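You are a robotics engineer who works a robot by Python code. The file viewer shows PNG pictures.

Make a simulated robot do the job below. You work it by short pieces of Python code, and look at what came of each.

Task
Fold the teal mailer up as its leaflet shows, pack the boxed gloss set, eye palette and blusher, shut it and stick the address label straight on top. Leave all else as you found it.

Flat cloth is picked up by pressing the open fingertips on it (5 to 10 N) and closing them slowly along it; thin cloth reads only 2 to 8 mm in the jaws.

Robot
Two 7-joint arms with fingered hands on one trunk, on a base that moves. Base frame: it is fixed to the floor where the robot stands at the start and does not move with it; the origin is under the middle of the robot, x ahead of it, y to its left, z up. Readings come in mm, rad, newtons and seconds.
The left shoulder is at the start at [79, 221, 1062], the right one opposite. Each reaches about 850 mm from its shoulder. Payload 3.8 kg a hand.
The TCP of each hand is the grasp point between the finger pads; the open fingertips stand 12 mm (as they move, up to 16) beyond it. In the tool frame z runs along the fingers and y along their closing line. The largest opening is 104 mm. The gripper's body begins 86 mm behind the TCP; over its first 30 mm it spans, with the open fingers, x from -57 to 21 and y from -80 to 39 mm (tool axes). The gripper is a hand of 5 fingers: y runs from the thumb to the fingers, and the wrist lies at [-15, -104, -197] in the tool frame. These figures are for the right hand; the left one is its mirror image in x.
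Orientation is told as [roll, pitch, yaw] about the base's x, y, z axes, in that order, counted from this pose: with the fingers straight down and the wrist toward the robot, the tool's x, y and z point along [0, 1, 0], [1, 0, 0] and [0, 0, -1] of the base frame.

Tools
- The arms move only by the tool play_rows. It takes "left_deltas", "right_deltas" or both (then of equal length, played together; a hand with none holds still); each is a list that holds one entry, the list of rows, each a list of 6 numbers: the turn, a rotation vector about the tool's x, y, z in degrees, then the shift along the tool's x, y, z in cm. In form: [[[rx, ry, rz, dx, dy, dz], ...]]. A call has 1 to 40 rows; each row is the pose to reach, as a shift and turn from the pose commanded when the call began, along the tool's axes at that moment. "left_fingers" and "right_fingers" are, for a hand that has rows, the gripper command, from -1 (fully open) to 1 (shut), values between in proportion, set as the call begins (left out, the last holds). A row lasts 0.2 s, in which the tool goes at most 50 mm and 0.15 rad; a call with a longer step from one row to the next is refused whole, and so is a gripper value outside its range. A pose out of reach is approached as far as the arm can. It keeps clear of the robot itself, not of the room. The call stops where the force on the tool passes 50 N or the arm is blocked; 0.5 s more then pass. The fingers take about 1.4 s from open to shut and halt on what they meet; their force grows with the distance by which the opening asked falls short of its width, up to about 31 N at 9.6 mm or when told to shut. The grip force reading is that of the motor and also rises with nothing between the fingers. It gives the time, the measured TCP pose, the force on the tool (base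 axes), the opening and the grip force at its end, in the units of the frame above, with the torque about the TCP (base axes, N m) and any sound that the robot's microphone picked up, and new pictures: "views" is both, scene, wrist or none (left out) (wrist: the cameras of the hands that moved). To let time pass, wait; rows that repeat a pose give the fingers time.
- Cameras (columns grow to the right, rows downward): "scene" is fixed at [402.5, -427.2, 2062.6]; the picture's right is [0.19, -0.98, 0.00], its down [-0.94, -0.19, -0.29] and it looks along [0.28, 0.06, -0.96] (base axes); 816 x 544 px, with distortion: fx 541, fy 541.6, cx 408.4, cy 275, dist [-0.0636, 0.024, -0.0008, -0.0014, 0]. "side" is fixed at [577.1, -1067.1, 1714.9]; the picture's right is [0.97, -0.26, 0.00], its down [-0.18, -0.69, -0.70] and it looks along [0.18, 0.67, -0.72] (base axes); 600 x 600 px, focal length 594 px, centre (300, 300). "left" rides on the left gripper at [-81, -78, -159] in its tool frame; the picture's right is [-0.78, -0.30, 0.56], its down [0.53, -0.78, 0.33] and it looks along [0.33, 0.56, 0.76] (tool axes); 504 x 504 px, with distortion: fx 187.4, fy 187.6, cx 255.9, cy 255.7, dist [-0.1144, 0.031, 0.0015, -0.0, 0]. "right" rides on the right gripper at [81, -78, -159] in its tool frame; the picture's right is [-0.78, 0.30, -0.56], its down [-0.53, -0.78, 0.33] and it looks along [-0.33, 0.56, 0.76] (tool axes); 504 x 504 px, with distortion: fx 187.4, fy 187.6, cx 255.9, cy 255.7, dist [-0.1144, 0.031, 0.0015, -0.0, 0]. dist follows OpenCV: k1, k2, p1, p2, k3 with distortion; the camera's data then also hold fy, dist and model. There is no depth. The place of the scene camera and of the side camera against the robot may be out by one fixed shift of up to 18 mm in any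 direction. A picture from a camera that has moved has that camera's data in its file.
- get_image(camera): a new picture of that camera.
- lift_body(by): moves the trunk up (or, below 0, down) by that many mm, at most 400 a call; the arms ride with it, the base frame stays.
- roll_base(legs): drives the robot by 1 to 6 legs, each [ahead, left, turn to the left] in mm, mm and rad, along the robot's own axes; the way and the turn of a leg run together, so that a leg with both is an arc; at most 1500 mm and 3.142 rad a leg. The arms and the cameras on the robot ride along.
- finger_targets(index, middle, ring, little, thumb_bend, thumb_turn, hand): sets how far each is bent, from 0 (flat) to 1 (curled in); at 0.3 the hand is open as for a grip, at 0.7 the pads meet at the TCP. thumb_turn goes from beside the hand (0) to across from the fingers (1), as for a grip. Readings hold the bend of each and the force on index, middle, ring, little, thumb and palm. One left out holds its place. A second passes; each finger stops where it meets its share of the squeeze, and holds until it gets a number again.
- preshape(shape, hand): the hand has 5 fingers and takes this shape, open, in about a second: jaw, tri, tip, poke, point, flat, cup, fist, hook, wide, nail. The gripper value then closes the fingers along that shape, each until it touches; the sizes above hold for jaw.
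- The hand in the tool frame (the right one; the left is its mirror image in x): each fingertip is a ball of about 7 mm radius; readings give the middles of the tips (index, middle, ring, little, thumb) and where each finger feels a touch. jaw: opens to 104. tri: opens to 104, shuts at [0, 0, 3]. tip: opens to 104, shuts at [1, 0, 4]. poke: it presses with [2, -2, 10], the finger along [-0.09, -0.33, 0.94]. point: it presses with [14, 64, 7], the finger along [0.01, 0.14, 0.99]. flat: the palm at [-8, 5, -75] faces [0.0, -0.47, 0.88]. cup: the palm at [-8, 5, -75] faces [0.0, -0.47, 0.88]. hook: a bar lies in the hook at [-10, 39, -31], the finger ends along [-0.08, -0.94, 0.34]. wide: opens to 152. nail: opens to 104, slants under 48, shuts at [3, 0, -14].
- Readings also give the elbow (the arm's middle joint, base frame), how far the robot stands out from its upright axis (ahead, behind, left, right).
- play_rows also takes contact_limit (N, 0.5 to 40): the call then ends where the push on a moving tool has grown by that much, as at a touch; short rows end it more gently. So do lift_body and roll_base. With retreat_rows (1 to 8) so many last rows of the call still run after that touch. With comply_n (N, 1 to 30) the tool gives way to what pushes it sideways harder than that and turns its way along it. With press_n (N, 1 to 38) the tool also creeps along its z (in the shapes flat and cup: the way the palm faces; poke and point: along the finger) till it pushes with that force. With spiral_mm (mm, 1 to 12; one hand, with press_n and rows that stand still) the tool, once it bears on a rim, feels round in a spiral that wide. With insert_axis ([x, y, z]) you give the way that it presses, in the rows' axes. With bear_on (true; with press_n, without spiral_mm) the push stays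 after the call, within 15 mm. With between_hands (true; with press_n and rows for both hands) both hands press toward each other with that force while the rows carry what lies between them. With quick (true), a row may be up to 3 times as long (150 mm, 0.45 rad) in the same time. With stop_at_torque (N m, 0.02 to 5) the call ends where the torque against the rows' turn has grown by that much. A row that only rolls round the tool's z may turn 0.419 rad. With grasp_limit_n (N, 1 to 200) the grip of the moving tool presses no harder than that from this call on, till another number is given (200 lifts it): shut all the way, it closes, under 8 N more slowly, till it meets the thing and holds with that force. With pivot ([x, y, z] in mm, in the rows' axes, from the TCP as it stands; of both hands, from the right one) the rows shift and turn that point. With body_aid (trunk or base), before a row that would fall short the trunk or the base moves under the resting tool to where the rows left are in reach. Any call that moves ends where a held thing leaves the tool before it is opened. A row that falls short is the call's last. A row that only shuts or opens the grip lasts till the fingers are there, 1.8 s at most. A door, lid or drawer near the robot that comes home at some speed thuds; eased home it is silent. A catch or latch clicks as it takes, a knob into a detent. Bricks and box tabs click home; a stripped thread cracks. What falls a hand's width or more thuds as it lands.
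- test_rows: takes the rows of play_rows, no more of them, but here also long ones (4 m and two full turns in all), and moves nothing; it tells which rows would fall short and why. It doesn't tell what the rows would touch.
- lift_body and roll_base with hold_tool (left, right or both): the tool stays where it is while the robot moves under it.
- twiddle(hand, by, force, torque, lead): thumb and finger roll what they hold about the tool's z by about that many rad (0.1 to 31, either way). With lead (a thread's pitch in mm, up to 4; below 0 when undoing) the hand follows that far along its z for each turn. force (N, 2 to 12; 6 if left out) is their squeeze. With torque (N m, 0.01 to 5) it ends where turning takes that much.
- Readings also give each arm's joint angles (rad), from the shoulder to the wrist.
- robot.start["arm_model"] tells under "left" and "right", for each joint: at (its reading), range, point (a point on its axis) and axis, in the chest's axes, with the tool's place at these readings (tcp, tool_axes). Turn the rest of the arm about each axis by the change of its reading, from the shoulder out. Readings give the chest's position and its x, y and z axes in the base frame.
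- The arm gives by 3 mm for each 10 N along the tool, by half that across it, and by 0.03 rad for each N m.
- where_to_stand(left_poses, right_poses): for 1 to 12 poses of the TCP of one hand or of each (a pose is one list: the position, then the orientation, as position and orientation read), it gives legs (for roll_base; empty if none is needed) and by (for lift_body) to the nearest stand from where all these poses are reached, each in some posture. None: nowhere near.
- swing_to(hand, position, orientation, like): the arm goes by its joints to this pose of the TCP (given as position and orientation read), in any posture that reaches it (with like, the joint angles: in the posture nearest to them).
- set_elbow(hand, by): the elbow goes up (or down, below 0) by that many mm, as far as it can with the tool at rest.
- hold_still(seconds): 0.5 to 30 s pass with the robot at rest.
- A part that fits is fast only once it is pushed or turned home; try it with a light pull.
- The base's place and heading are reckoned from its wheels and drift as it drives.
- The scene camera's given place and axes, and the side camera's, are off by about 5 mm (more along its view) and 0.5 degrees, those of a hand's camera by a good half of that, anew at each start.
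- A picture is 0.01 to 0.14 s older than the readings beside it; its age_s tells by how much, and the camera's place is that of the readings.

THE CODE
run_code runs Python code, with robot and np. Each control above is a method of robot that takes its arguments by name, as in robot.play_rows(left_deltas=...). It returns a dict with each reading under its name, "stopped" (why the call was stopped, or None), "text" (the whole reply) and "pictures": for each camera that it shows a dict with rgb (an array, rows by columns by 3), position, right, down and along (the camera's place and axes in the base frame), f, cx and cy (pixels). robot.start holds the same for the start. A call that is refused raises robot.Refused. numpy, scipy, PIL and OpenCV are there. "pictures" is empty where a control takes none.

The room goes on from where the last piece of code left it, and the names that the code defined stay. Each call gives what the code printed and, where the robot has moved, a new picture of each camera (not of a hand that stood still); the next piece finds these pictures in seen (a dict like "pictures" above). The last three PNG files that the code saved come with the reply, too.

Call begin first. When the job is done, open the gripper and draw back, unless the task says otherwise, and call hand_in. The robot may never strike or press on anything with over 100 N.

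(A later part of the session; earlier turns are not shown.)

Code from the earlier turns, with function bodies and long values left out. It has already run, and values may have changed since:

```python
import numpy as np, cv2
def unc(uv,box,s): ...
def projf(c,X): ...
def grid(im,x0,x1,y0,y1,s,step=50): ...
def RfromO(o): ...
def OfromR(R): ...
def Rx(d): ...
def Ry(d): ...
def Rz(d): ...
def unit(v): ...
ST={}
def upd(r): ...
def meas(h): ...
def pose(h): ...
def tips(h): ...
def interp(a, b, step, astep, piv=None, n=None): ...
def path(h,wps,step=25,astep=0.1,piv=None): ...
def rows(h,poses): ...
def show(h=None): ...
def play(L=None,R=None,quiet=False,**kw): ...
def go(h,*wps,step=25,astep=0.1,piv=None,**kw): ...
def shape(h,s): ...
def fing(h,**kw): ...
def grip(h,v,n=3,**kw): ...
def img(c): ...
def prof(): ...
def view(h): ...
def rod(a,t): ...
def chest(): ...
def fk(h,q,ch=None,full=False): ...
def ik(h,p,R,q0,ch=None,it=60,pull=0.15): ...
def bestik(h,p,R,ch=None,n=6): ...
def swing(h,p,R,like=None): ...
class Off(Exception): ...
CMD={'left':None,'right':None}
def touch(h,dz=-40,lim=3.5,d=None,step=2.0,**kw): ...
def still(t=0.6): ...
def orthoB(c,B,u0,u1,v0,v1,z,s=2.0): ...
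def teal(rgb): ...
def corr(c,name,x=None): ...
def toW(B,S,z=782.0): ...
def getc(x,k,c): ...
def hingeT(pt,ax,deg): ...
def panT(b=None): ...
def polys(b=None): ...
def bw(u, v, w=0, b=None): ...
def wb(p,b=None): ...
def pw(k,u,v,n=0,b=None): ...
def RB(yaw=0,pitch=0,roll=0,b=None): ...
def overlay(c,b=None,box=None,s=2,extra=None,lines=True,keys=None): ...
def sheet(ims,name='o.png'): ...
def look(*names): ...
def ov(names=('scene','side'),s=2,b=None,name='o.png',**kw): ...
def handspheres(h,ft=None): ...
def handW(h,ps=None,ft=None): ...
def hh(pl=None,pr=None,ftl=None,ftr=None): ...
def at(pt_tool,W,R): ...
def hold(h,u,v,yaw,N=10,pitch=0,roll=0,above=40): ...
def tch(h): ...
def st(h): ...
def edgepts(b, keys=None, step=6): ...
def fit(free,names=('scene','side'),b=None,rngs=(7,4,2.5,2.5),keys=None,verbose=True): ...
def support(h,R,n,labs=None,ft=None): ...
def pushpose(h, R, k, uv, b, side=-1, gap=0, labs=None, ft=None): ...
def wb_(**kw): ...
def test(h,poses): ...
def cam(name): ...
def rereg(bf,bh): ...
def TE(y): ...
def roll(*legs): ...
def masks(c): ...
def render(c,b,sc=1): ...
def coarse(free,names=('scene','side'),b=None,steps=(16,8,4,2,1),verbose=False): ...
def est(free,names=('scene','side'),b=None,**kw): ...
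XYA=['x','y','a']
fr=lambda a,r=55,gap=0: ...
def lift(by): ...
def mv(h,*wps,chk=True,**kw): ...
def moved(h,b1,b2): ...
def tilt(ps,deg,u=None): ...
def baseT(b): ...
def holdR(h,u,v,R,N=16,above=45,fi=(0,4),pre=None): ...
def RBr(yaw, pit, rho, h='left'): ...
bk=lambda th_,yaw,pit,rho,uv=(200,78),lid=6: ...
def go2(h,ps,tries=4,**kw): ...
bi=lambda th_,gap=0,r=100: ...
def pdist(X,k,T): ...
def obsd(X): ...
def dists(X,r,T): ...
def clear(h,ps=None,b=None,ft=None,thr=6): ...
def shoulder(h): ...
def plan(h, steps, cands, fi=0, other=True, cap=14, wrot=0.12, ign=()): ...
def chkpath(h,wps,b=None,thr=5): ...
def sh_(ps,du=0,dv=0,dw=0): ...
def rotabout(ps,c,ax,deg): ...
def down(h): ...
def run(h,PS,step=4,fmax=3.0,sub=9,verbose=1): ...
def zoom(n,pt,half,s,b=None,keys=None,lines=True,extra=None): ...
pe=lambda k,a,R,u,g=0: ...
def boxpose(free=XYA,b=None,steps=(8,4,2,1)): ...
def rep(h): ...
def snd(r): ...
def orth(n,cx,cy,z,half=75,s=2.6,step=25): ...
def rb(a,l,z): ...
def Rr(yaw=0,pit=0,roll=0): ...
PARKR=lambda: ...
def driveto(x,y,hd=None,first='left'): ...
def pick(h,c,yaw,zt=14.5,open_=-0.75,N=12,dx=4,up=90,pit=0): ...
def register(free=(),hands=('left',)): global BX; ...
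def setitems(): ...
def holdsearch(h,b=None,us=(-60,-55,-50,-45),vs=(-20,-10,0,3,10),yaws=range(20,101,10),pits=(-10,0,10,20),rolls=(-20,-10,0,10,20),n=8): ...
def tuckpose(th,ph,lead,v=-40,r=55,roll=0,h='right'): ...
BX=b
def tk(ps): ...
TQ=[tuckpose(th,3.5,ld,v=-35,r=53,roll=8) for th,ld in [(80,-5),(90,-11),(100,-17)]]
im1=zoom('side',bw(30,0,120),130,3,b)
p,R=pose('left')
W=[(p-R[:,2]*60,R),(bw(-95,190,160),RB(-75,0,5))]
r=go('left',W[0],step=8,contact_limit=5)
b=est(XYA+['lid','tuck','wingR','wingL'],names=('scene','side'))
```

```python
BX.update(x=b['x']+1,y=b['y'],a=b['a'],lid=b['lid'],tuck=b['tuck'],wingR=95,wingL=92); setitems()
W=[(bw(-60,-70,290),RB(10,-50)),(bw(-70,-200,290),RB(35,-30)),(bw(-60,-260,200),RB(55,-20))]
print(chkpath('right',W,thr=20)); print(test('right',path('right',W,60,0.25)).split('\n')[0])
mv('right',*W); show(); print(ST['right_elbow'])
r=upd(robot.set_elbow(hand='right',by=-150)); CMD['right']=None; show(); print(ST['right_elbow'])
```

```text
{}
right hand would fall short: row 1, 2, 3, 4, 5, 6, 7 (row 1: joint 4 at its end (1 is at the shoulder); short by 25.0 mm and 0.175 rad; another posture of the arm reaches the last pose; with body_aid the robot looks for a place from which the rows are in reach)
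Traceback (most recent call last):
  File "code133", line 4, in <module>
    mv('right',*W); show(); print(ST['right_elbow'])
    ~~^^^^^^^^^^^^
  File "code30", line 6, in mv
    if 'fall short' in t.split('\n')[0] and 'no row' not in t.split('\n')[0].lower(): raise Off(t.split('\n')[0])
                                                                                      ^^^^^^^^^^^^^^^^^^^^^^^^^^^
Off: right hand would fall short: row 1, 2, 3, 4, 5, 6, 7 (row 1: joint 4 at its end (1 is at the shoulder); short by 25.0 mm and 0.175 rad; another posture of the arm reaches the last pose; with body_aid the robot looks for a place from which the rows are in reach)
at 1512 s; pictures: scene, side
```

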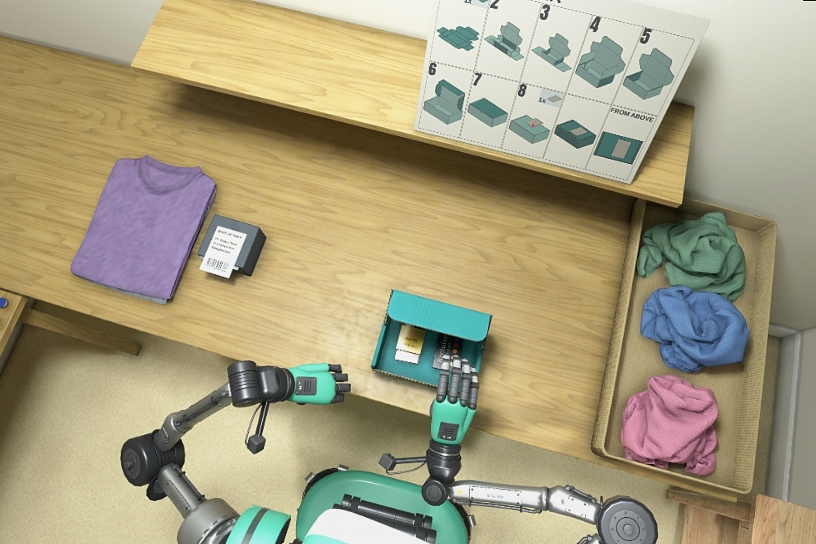

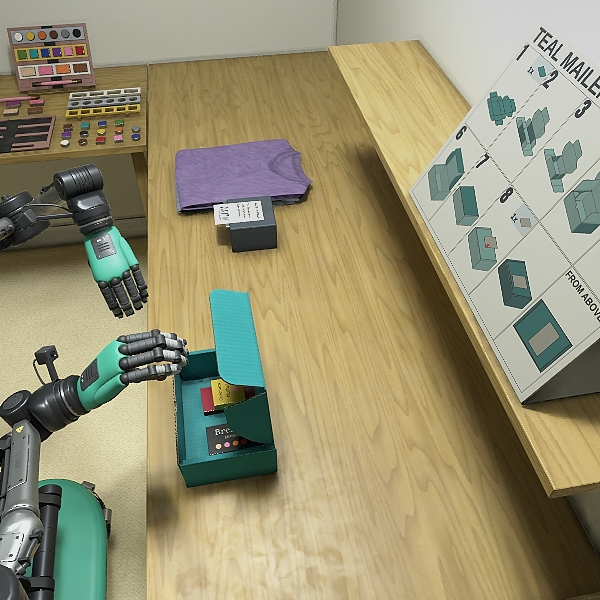

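```python
W=[(bw(-45,-42,255),RB(0,-55)),(bw(-30,-45,310),RB(0,-40)),(bw(0,-130,320),RB(20,-25)),(bw(0,-250,280),RB(50,-20)),(bw(-20,-260,190),RB(55,-20))]
print(chkpath('right',W,thr=20)); print(test('right',path('right',W,60,0.25)).split('\n')[0])
mv('right',*W); show(); print(ST['right_elbow'])
```

```text
{}
every row is in reach
L p [ 449.4 -260.5  941.5] o [  5.1  -0.1 -80.2] F [-0.2 -0.1 -0.6] open 35.5 ff [0.0, 0.0, 0.0, 0.0, 0.0, 0.0] q [ 58  62 -14 129 102 -90 -22]
R p [ 551.5 -715.9  972.5] o [ -0.2 -20.1  49.7] F [-0.1  0.1  0.3] open 36.5 ff [0.1, 0.0, 0.1, 0.0, 0.0, 0.0] q [-57  96  87 106 127 -53 -37]
[141.2, -932.9, 1050.6]
at 1518 s; pictures: scene, right, side
```

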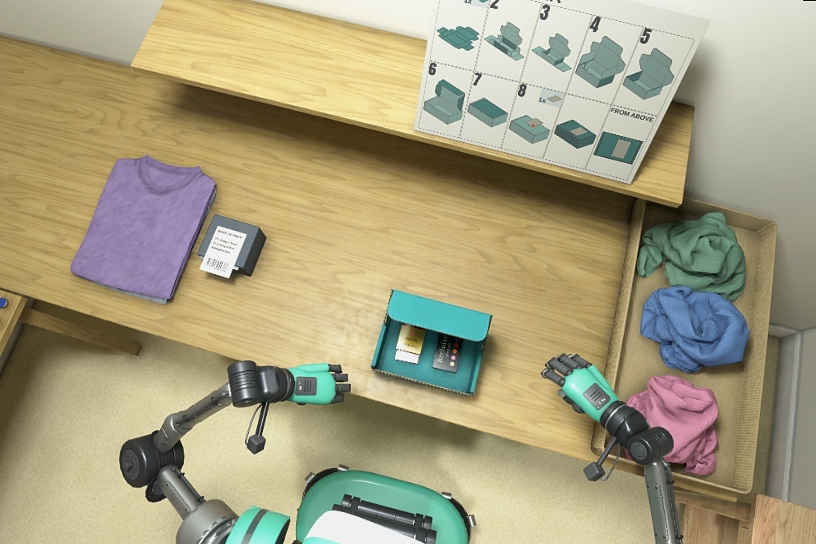

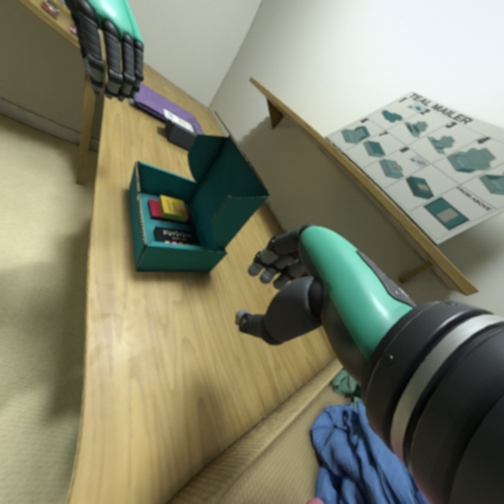

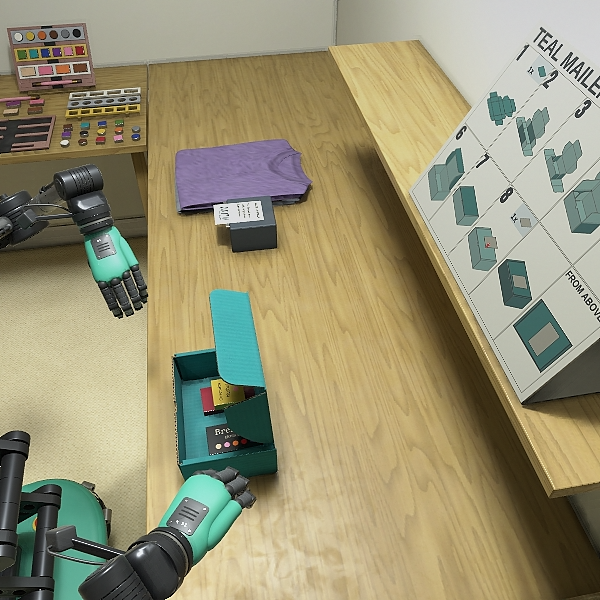

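```python
p,R=bw(0,-260,200),RB(55,-20)
q,e,mg=ik('right',p,R,np.radians([50,82,-25,104,125,-53,-37]),it=80); print(np.round(np.degrees(q)),e,mg)
q0=np.array(ST['right_joint angles'])
print([np.round(wb(fk('right',q0+(q-q0)*t)[0])).tolist() for t in np.linspace(0,1,6)])
r=swing('right',p,R,like=[float(x) for x in q]); show(); print(ST['right_elbow'])
```

```text
[ 64.  68. -21. 101. 107. -70. -29.] 7.617078981063786e-13 43.0680172841397
[[-21.0, -258.0, 192.0], [-25.0, -318.0, 198.0], [-30.0, -353.0, 194.0], [-27.0, -352.0, 186.0], [-14.0, -316.0, 185.0], [-0.0, -260.0, 200.0]]
L p [ 449.9 -260.3  941.3] o [  5.1  -0.1 -80.2] F [-0.1 -0.2 -0.3] open 35.5 ff [0.1, 0.1, 0.0, 0.0, 0.0, 0.0] q [ 58  62 -14 129 102 -90 -22]
R p [ 572.  -719.   982.3] o [ -0.1 -20.1  49.8] F [-0.2 -0.7  0.2] open 36.6 ff [0.1, 0.1, 0.1, 0.0, 0.0, 0.0] q [ 68  71 -28 101 111 -67 -30]
[185.2, -919.3, 987.6]
at 1522 s; pictures: scene, right, side
```

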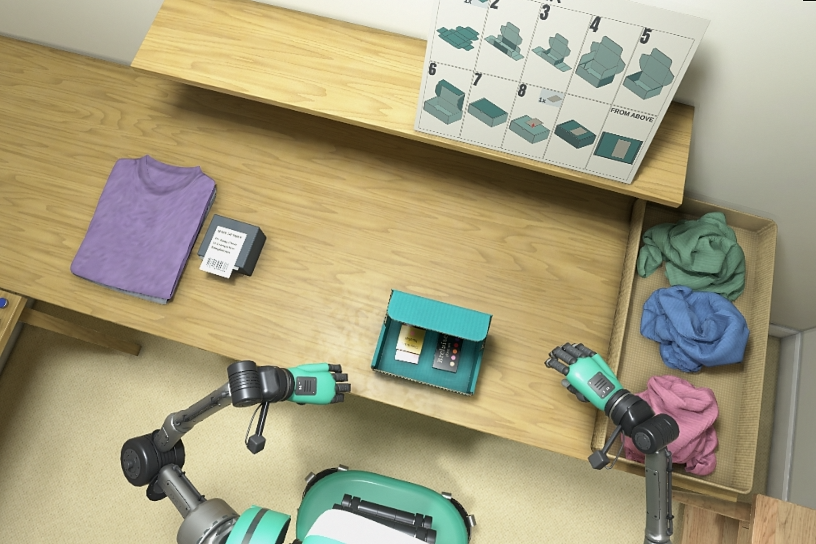

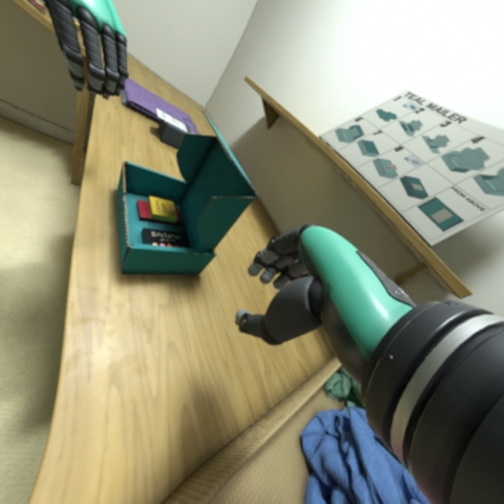

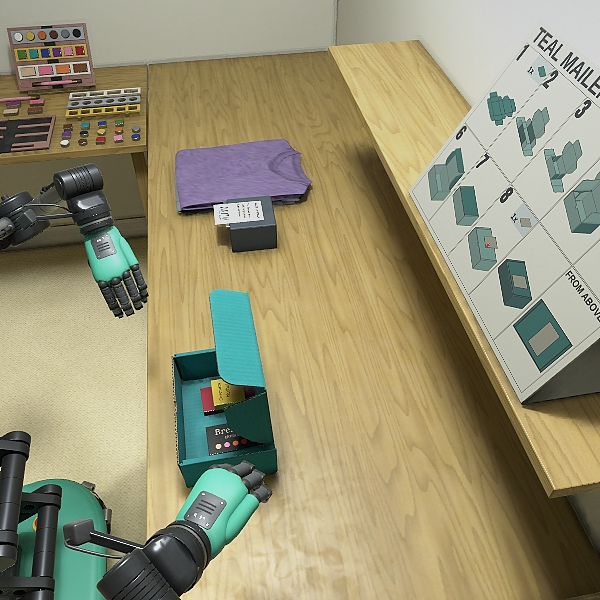

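```python
mv('left',(bw(-80,240,130),RB(-65,-10)))
mv('right',(bw(-100,-230,130),RB(60,-15)))
lift(65); roll([68,0,0])
shape('left','point'); shape('right','point')
mv('left',(bw(-40,260,170),RB(-70,-10)))
mv('right',(bw(-50,-250,170),RB(65,-10)))
look('scene','side','left','right')
bf=fit(XYA+['lid','tuck','front'],b=coarse(XYA,steps=(4,2,1)),rngs=(5,3,2.5))
bh=fit(XYA,('left','right'),b=coarse(XYA,('left','right'),b=bf,steps=(4,2,1)),rngs=(6,4,2.5))
show(); print(ST['chest position'])
sheet([zoom(n,bw(30,0,120),110,3.5,bh) for n in('left','right')],'a.png')
ims=[]
for n in('scene','side'):
    for h in('left','right'):
        ims.append(zoom(n,tips(h)[0],22,9,BX,lines=False,extra=tips(h)[[0,4]]))
sheet(ims,'b.png')
```

```text
lift None [50.0, -418.9, 1114.6]
roll None [97.2, -420.7, -0.059]
fit {'x': 594.4, 'y': -460.8, 'a': -5.1, 'lid': (4.9, 94), 'tuck': (61.8, 89), 'front': (87.2, 84)} n 587 med 0.28
fit {'x': 596.3, 'y': -461.5, 'a': -5.9} n 259 med 0.4
L p [ 580.1 -199.   951.9] o [ -0.2  -9.9 -75.1] F [ 0.1 -0.4  0.3] open 95.7 ff [0.0, 0.1, 0.0, 0.1, 0.1, 0.0] q [ 37  56  -6 108 100 -87 -42]
R p [ 523.1 -704.8  951.7] o [  0.2 -10.1  59.8] F [ 0.4  0.4 -0.6] open 0.0 ff [0.0, 0.1, 0.1, 0.0, 0.0, 0.0] q [ 39  89 -25 117 122 -57 -44]
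[118.2, -422.7, 1115.5]
at 1533 s; pictures: scene, right, left, side, a.png, b.png
```

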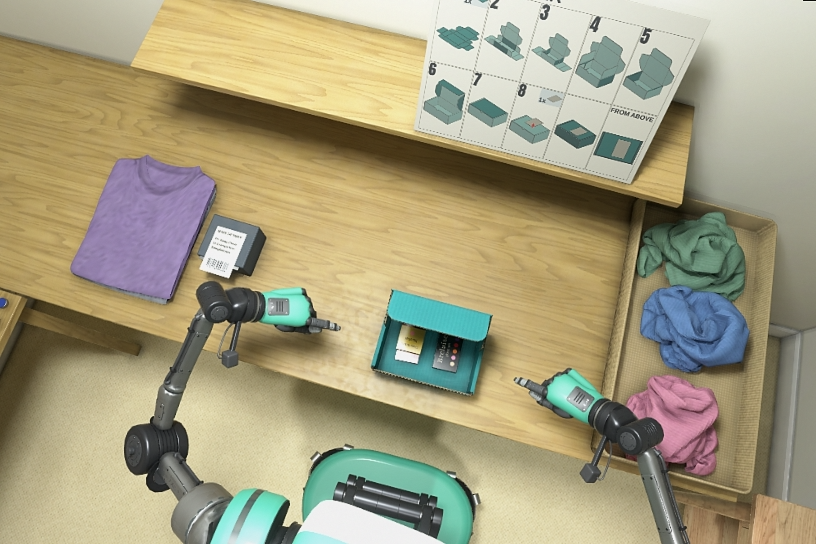

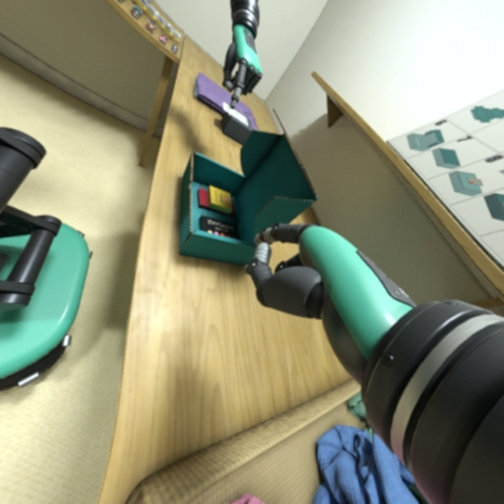

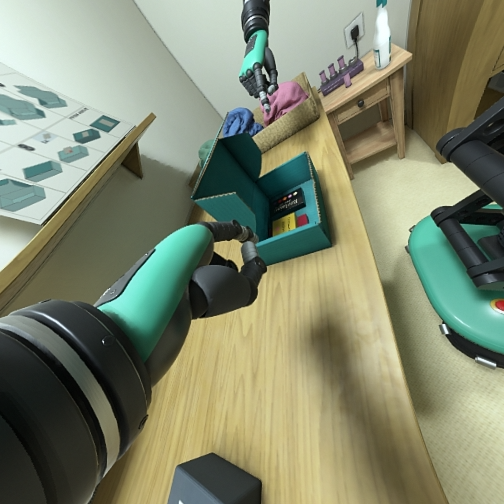

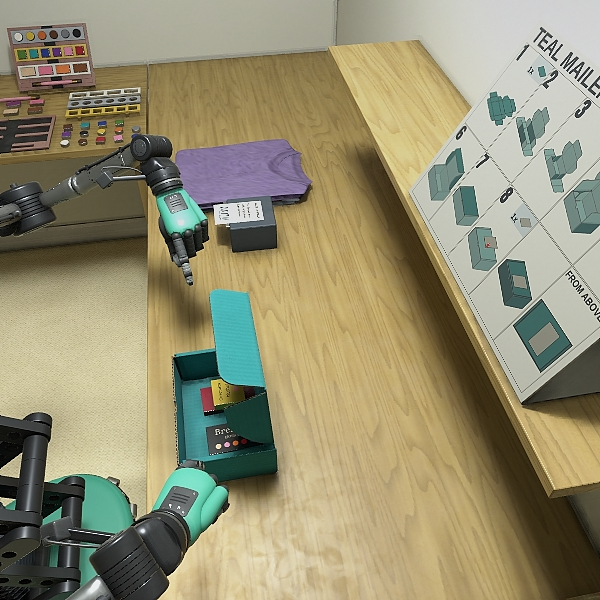

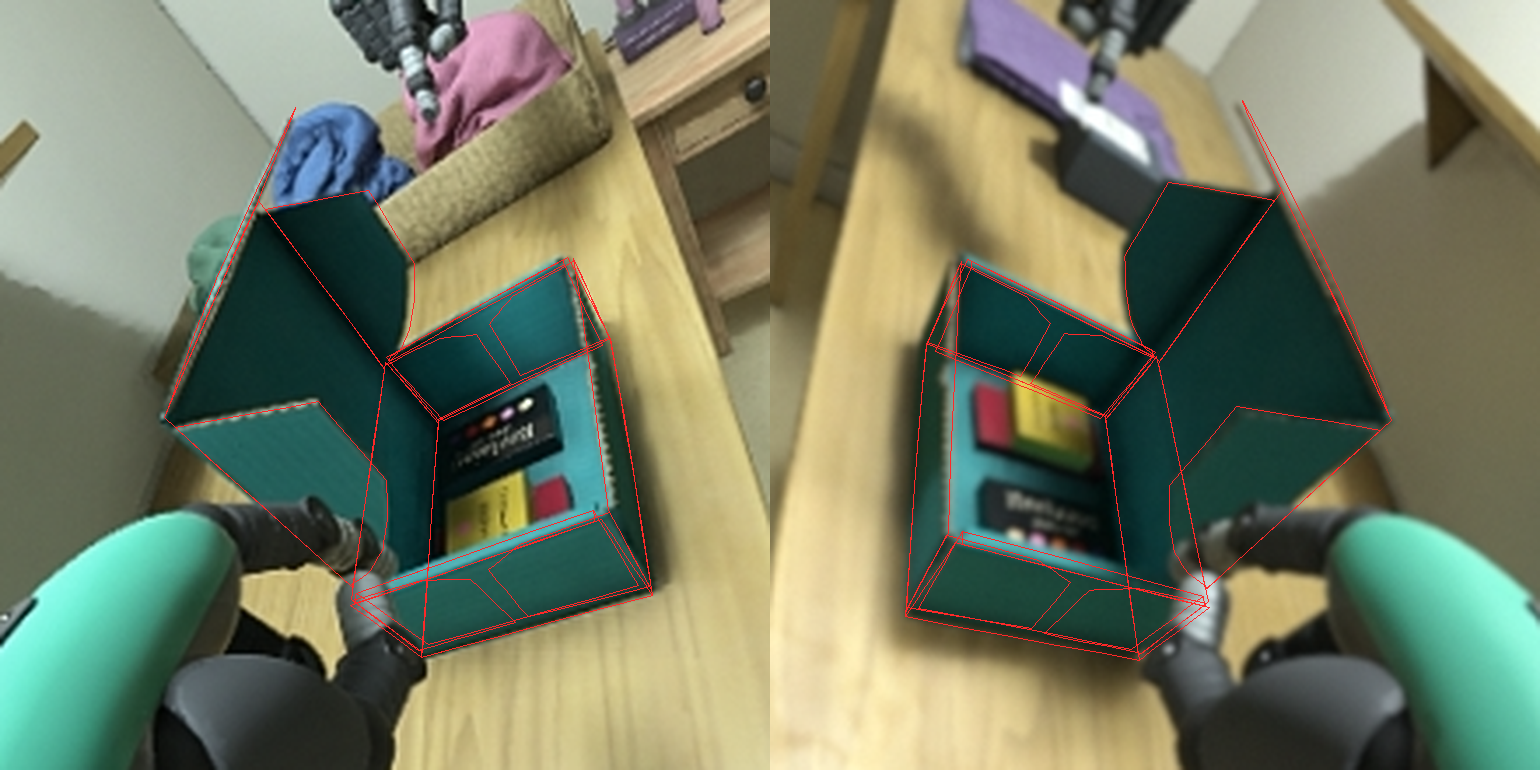

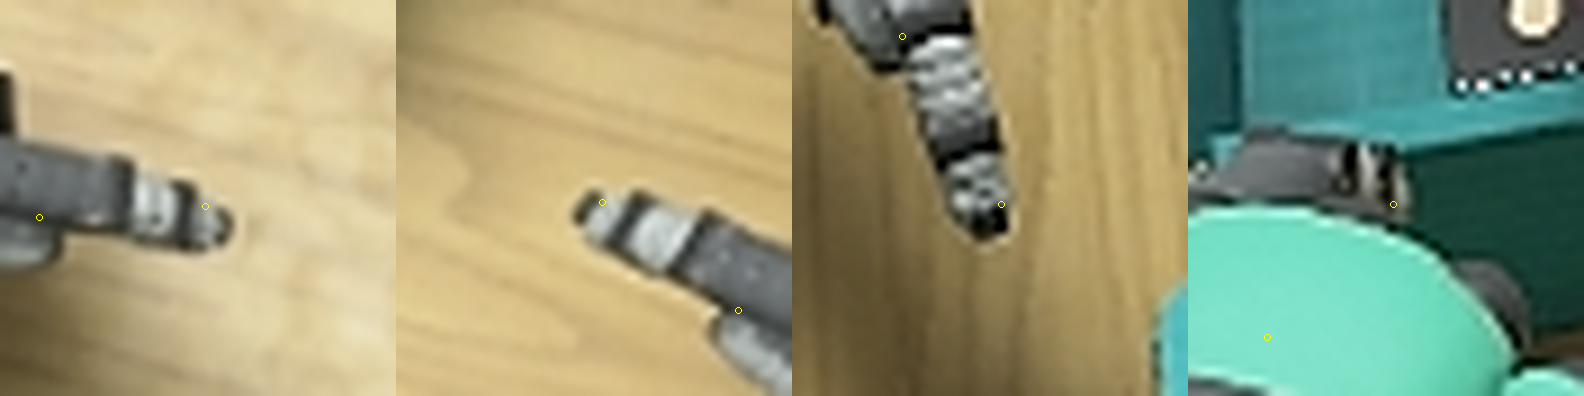

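```python
bh=dict(bf); bh['x']+=3; bh['y']+=0.3; rereg(bf,bh); BX=dict(bh); setitems()
VP=15
sch=[(5,62),(5,62),(12,66),(22,68),(32,68),(42,68),(48,70),(52,82),(55,94),(58,104),(64,105),(70,104)]
steps=[(wb_(lid=l,tuck=t),'tuck',(345,VP),-1,12 if i==0 else 0) for i,(l,t) in enumerate(sch)]
cands=[(y,p,r) for y in range(15,91,15) for p in(-10,-25,-40,-55,-70) for r in(-20,0,20)]
PS=plan('right',steps,cands,ign=('base',),other=False)
bb=wb_(lid=48,tuck=70)
cands=[(y,p,r) for y in range(-105,-29,15) for p in(0,-10,-20,-35) for r in(-40,-30,-20,-10,0)]
PB=plan('left',[(bb,'back',(77.8+58,VP),-1,0)],cands,ign=('base',),other=False)
print(np.round(wb(PB[0][0])),clear('left',PB[0],bb,thr=20),[hh(pl=PB[0],pr=p)[0] for p in PS[5:]])
```

```text
drift 3.0 0.3 0.0
62 (15, -10, -20) {} hh 181 ik 0 14
62 (15, -10, -20) {} hh 178 ik 0 23
66 (15, -10, -20) {} hh 177 ik 0 20
68 (15, -10, -20) {} hh 171 ik 0 15
68 (15, -10, -20) {} hh 168 ik 0 10
68 (15, -10, -20) {} hh 167 ik 0 7
70 (15, -10, -20) {} hh 167 ik 0 6
82 (15, -10, -20) {} hh 166 ik 0 6
94 (15, -10, -20) {} hh 166 ik 0 6
104 (15, -10, -20) {} hh 166 ik 0 7
105 (15, -10, -20) {'tuck:f0': 5} hh 169 ik 0 7
104 (15, -10, -20) {'tuck:f0': 5} hh 174 ik 0 7
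89 (-90, 0, 0) {'back:t4': 2, 'back:th': 4, 'back:f0': 0, 'lid:t4': 1, 'lid:th': 3, 'lid:f0': 1} hh 240 ik 0 33
[101.  77.  57.] {'back:t4': 2, 'back:t0': 0, 'back:th': 4, 'back:f0': 0, 'lid:t4': 1, 'lid:t0': 10, 'lid:th': 3, 'lid:f0': 1, 'wingL:th': 15} [133, 140, 144, 147, 144, 146, 148]
at 1533 s; pictures: none, as the robot has not moved
```

```python
shl=shoulder('left'); print(np.round(shl),np.round(shoulder('right')))
res=[]
for v in (40,60,75):
  for y in (-105,-90,-75,-60):
    for p in (10,0,-15,-30,-45):
      for r in (-30,-20,-10,0):
        R=RB(y,p,r); ps=pushpose('left',R,'back',(77.8+58,v),bb,labs=['t0'])
        c={k:d for k,d in clear('left',ps,bb,thr=25).items() if k not in('back:t0','back:f0','lid:t0','lid:f0')}
        wd=np.linalg.norm(ps[0]+R@[15,-104,-197]-shl)
        c2=clear('left',ps,bb,thr=25)
        res.append((min(c.values(),default=25),c2.get('back:f0'),c2.get('lid:f0'),round(wd),v,y,p,r))
for v in (40,60,75):
    for x in sorted([x for x in res if x[3]<600 and x[4]==v],reverse=True)[:6]: print(x)
    print()
```

```text
[ 170. -204. 1108.] [ 144. -646. 1108.]
(7, 3, 5, 596, 40, -75, 10, -20)
(5, 0, 1, 568, 40, -90, 10, 0)
(4, 4, 7, 580, 40, -60, 10, -30)
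(4, 2, 3, 566, 40, -75, 10, -10)
(2, 3, 5, 591, 40, -75, 0, -20)
(2, 3, 5, 555, 40, -60, 10, -20)

(7, 3, 5, 596, 60, -75, 10, -20)
(5, 0, 1, 567, 60, -90, 10, 0)
(4, 4, 7, 581, 60, -60, 10, -30)
(4, 2, 3, 565, 60, -75, 10, -10)
(2, 3, 5, 592, 60, -75, 0, -20)
(2, 3, 5, 555, 60, -60, 10, -20)

(10, -1, 1, 599, 75, -105, 10, 0)
(7, 3, 5, 596, 75, -75, 10, -20)
(5, 0, 1, 566, 75, -90, 10, 0)
(4, 4, 7, 582, 75, -60, 10, -30)
(4, 2, 3, 564, 75, -75, 10, -10)
(2, 3, 5, 592, 75, -75, 0, -20)
at 1533 s; pictures: none, as the robot has not moved
```

```python
VP=35
steps=[(wb_(lid=l,tuck=t),'tuck',(345,VP),-1,12 if i==0 else 0) for i,(l,t) in enumerate(sch)]
cands=[(y,p,r) for y in (30,40,50) for p in(-15,-25) for r in(-20,-10,0)]
PS=plan('right',steps,cands,ign=('base',),other=False,cap=18)
W=[(bw(-60,-150,290),PS[0][1]),sh_(PS[0],-10,0,25),PS[0]]
print(chkpath('right',W,thr=15)); print(test('right',path('right',W+PS,70,0.25)).split('\n')[0])
mv('right',*W)
ok=run('right',PS[1:5],fmax=4.0)
look('scene','side','left')
b=est(XYA+['lid','tuck'],b=wb_(lid=32,tuck=68))
sheet([zoom('scene',bw(0,0,120),100,3.5,b),zoom('side',bw(0,0,120),120,3,b),zoom('left',bw(0,0,120),100,3.5,b)],'a.png'); st('right')
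```

```text
62 (50, -15, 0) {} hh 176 ik 0 27
62 (50, -15, 0) {'tuck:th': 6} hh 172 ik 0 26
66 (50, -15, 0) {} hh 162 ik 0 20
68 (50, -15, 0) {} hh 154 ik 0 14
68 (50, -15, 0) {} hh 149 ik 0 8
68 (50, -15, 0) {} hh 150 ik 0 4
70 (50, -15, 0) {} hh 153 ik 0 2
82 (50, -15, 0) {} hh 156 ik 0 2
94 (50, -15, 0) {} hh 159 ik 0 3
104 (40, -15, 0) {'tuck:f0': 6} hh 162 ik 3 0
105 (40, -15, 0) {'tuck:f0': 4} hh 168 ik 0 0
104 (40, -15, 0) {'tuck:f0': 4} hh 174 ik 0 1
{'tuck:t0': 12}
every row is in reach
  [ 33.  37. 250.] {} 
  [ 11.  36. 241.] {0: (0.9, [10, 36, 235])} 
  [-15.  36. 225.] {0: (1.2, [-16, 35, 220])} 
  [-41.  35. 208.] {0: (1.4, [-39, 35, 202])} 
fit {'x': 594.5, 'y': -460.2, 'a': -4.3, 'lid': (23.0, 99), 'tuck': (75.2, 14)} n 456 med 0.29
R tips [[-41.4, 35.3, 208.0], [-68.2, 7.6, 226.3]] F [ 0.4 -0.4  1.4] ff [1.4, 0.0, 0.0, 0.1, 0.1, 0.0] touch {0: array([-39.3,  34.9, 202. ])}
at 1549 s; pictures: scene, right, side
```

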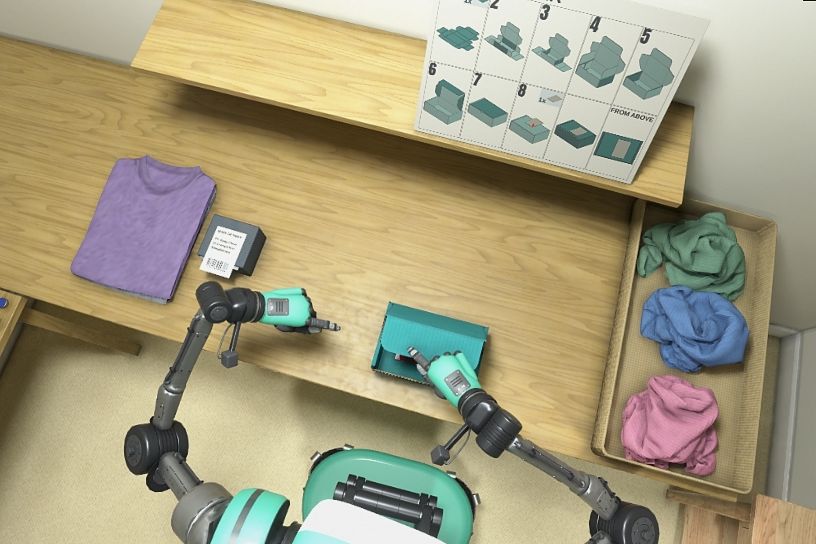

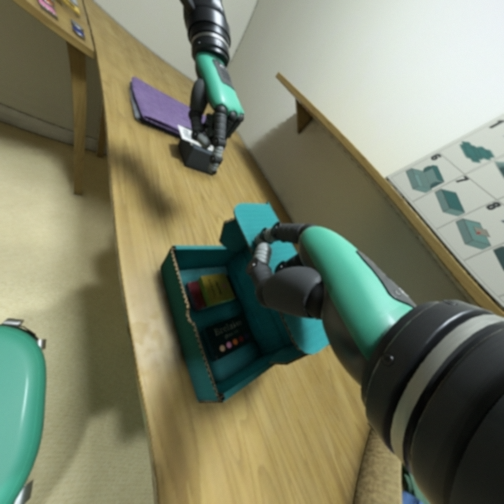

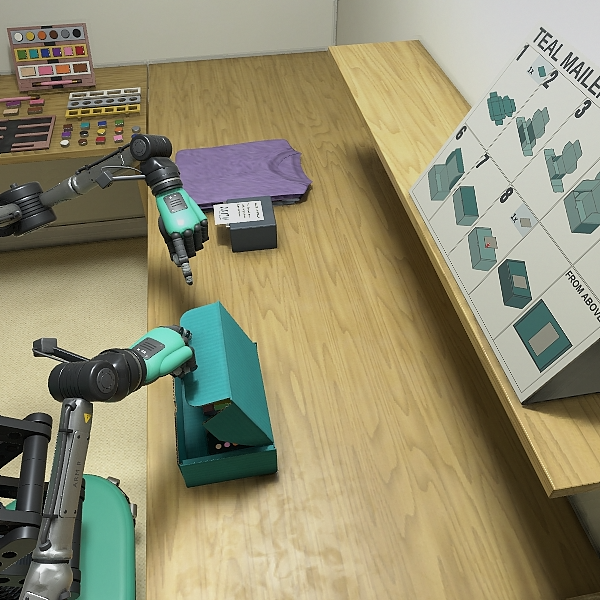

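```python
look('scene','side','left','right')
b=est(['lid','tuck'],b=wb_(lid=26,tuck=72),names=('scene','side','left'))
b=fit(XYA+['lid','tuck','back'],b=b,names=('scene','side','left'),rngs=(3,2.5))
def tuckr(b,h='right'):
    T=panT(b)['tuck']; x=(tips(h)[0]-T[:3,3])@T[:3,:3]; return np.round(x-[305,0,0],1)
print(tuckr(b))
sheet([zoom('side',bw(0,0,120),120,3,b),zoom('left',bw(0,0,120),100,3.6,b)],'a.png')
sheet([zoom('side',bw(30,-105,90),45,8,b,lines=False),zoom('left',bw(30,105,90),45,8,b,lines=False)],'b.png')
```

```text
fit {'lid': (24.6, 98), 'tuck': (72.1, 29)} n 644 med 0.67
fit {'x': 597.5, 'y': -461.1, 'a': -4.9, 'lid': (20.3, 118), 'tuck': (75.4, 31), 'back': (92.2, 80)} n 699 med 0.36
[58.7 36.1 -0.4]
at 1549 s; pictures: a.png, b.png
```

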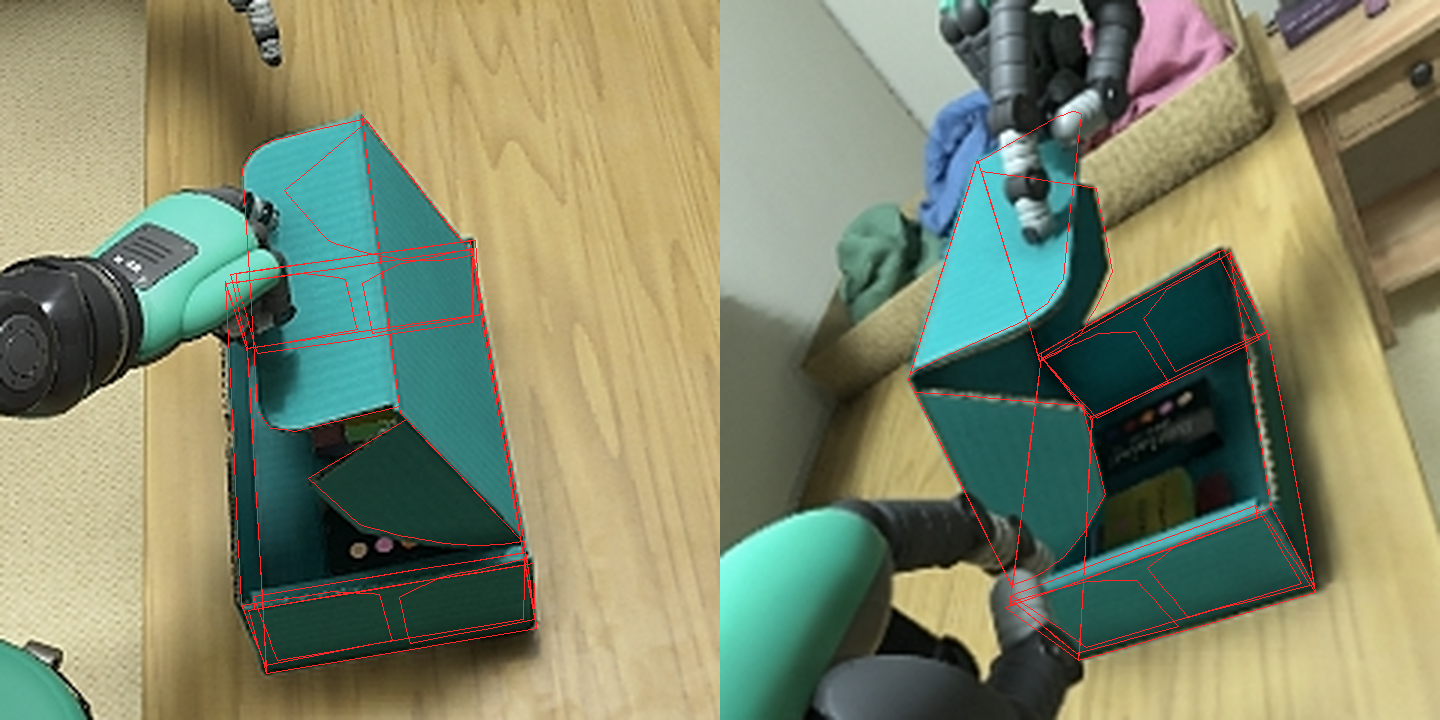

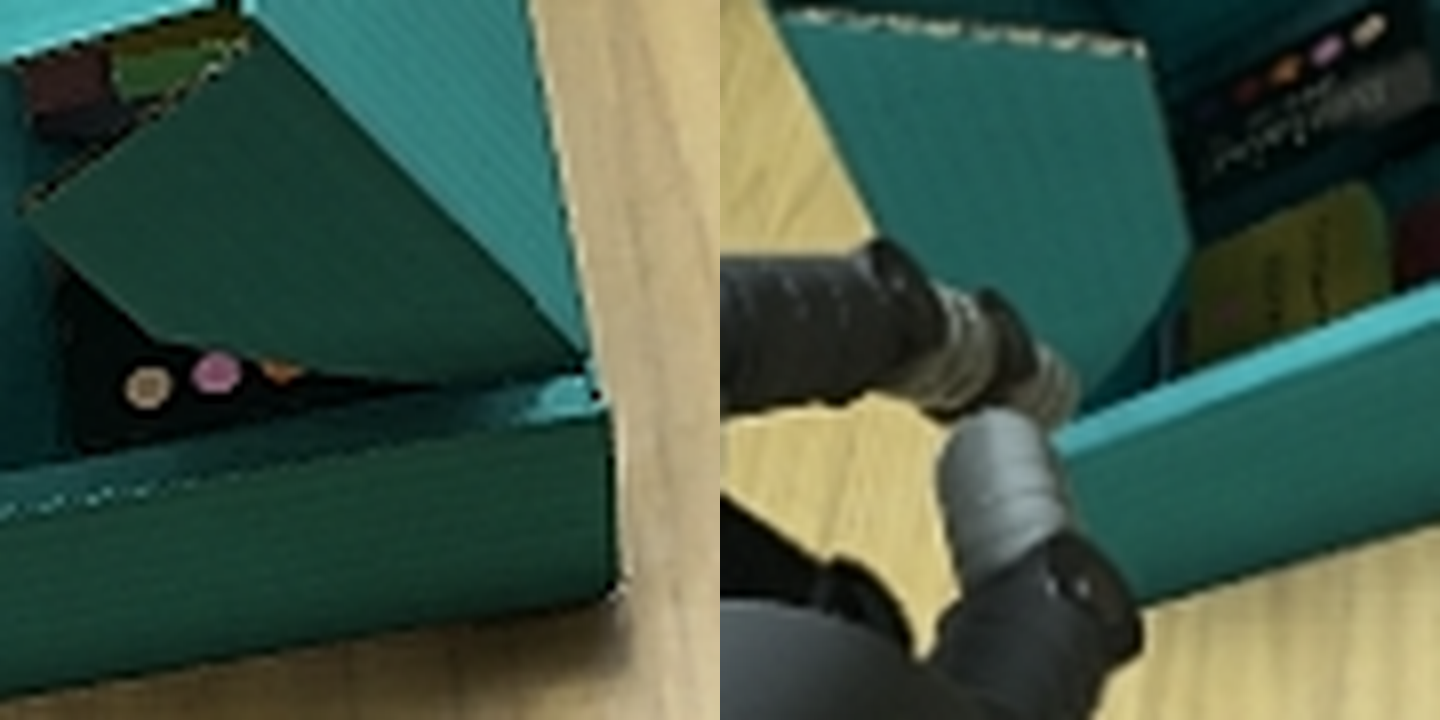

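```python
BX.update(x=597.3,y=-461,a=-4.9,back=91,lid=22,tuck=76); setitems()
RP=RB(40,-10,-10)
def pp(l,t,r,R=RP): return pushpose('right',R,'tuck',(305+r,VP),wb_(lid=l,tuck=t),labs=['t0'])
P3=[pp(22,72,45),pp(22,67,30),pp(22,65,24),pp(30,66,24),pp(38,67,24)]
for p_,s in zip(P3,[(22,72),(22,67),(22,65),(30,66),(38,67)]): print(clear('right',p_,wb_(lid=s[0],tuck=s[1]),thr=6))
print(test('right',path('right',P3+[pp(48,68,24),pp(58,68,24),pp(66,68,24)],70,0.25)).split('\n')[0])
ok=run('right',P3,fmax=4.0)
look('scene','side','left','right')
b=est(['lid','tuck'],b=wb_(lid=36,tuck=68),names=('scene','side','left'))
print(tuckr(b))
sheet([zoom('side',bw(0,0,120),120,3,b),zoom('left',bw(0,0,120),100,3.6,b)],'a.png')
```

```text
{'tuck:t0': 0}
{'tuck:t0': 0}
{'tuck:t0': 0}
{'tuck:t0': 0}
{'tuck:t0': 0}
right hand would fall short: row 8, 9 (row 8: joint 4 at its end (1 is at the shoulder); short by 19.0 mm and 0.0 rad; the last pose is in reach with the trunk moved by 50.0 mm; with body_aid the robot looks for a place from which the rows are in reach)
  [-30.  36. 218.] {0: (1.6, [-29, 36, 213])} 
  [-13.  34. 224.] {0: (1.8, [-13, 35, 218])} 
  [ -5.  33. 225.] {0: (2.0, [-5, 32, 221])} 
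  [-27.  34. 209.] {0: (1.8, [-26, 33, 205])} 
  [-44.  34. 196.] {0: (1.9, [-38, 35, 192])} 
fit {'lid': (23.3, 118), 'tuck': (84.2, 33)} n 722 med 0.55
[60.7 33.8 -1.6]
at 1560 s; pictures: scene, right, side, a.png
```

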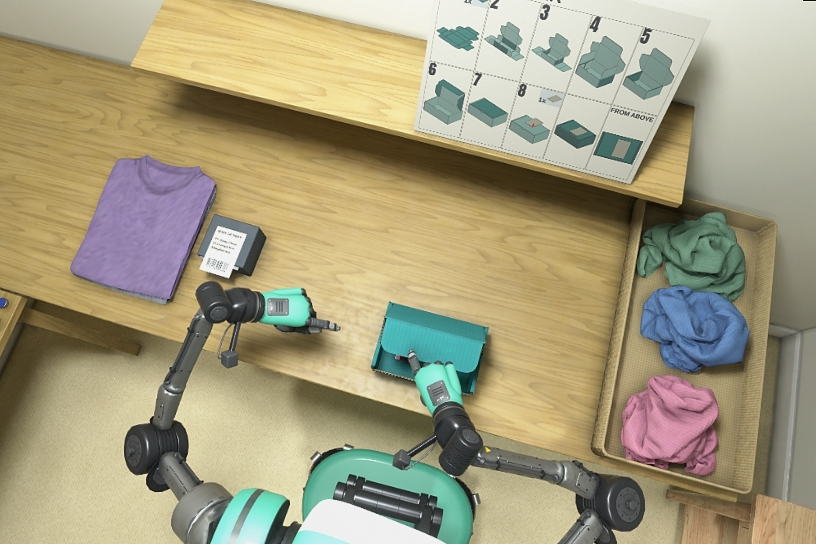

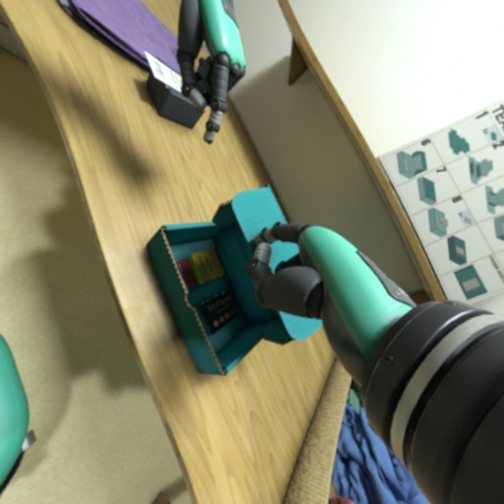

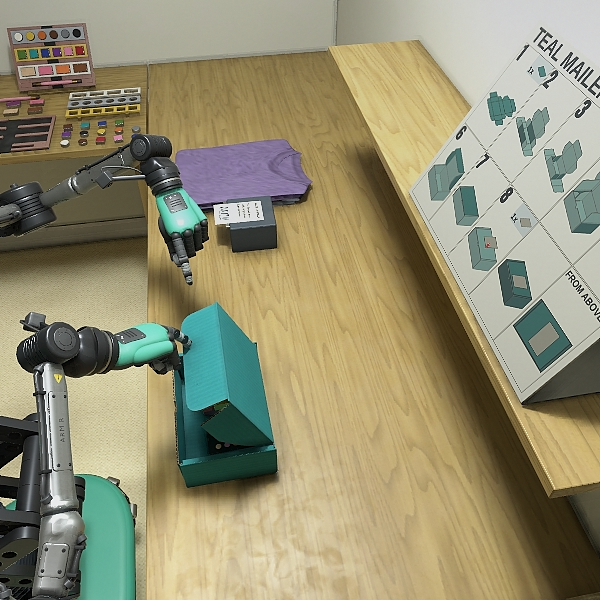

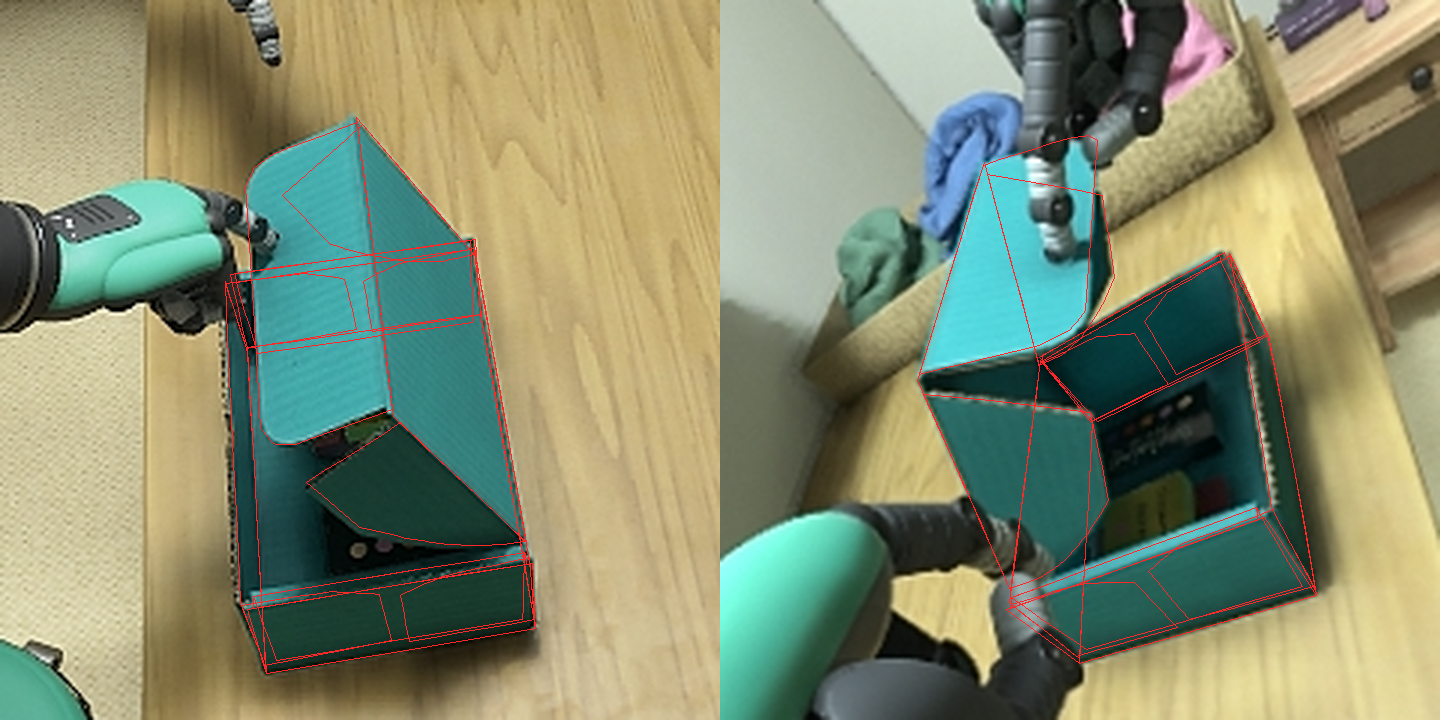

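```python
mv('left',(bw(40,260,170),RB(-100,-10)),(bw(75,215,105),RB(-115,-25)))
look('scene','side','left','right')
sheet([zoom('left',bw(50,108,75),55,7,b,lines=False),zoom('right',bw(50,108,75),40,9.5,b,lines=False)],'a.png')
sheet([zoom('scene',bw(50,108,75),25,14,b,lines=False),zoom('scene',bw(50,-108,75),25,14,b,lines=False)],'b.png')
```

```text
Traceback (most recent call last):
  File "code142", line 1, in <module>
    mv('left',(bw(40,260,170),RB(-100,-10)),(bw(75,215,105),RB(-115,-25)))
    ~~^^^^^^^^^^^^^^^^^^^^^^^^^^^^^^^^^^^^^^^^^^^^^^^^^^^^^^^^^^^^^^^^^^^^
  File "code30", line 6, in mv
    if 'fall short' in t.split('\n')[0] and 'no row' not in t.split('\n')[0].lower(): raise Off(t.split('\n')[0])
                                                                                      ^^^^^^^^^^^^^^^^^^^^^^^^^^^
Off: left hand would fall short: row 5 (row 5: joint 6 at its end (1 is at the shoulder); short by 14.0 mm and 0.052 rad; the last pose is in reach with the trunk moved by -150.0 mm; with body_aid the robot looks for a place from which the rows are in reach)
at 1560 s; pictures: scene, side
```

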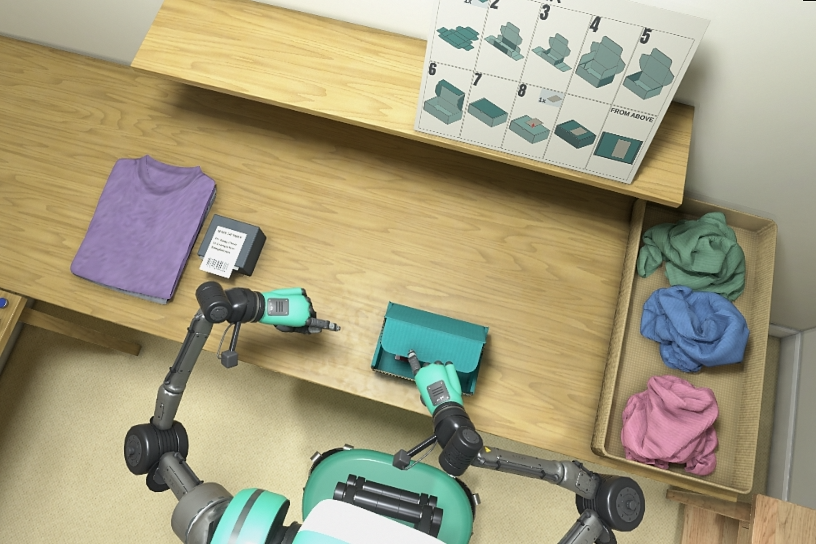

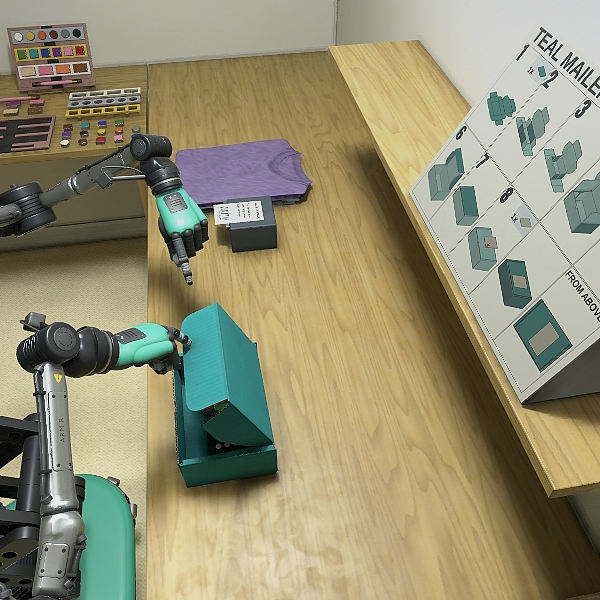

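```python
BX.update(lid=23.5,tuck=84)
W=[(bw(20,290,130),RB(-35,-10)),(bw(90,270,60),RB(-5,0)),(bw(100,232,35),RB(-3,0))]
print(chkpath('left',W,thr=15))
mv('left',*W)
look('scene','side','left','right')
sheet([zoom('left',bw(50,108,75),75,5.3,b,lines=False),zoom('right',bw(50,108,75),40,9.5,b,lines=False)],'a.png')
sheet([zoom('scene',bw(50,108,75),25,14,b,lines=False),zoom('scene',bw(50,-108,75),25,14,b,lines=False)],'b.png')
```

```text
{}
at 1564 s; pictures: scene, left, side, a.png, b.png
```

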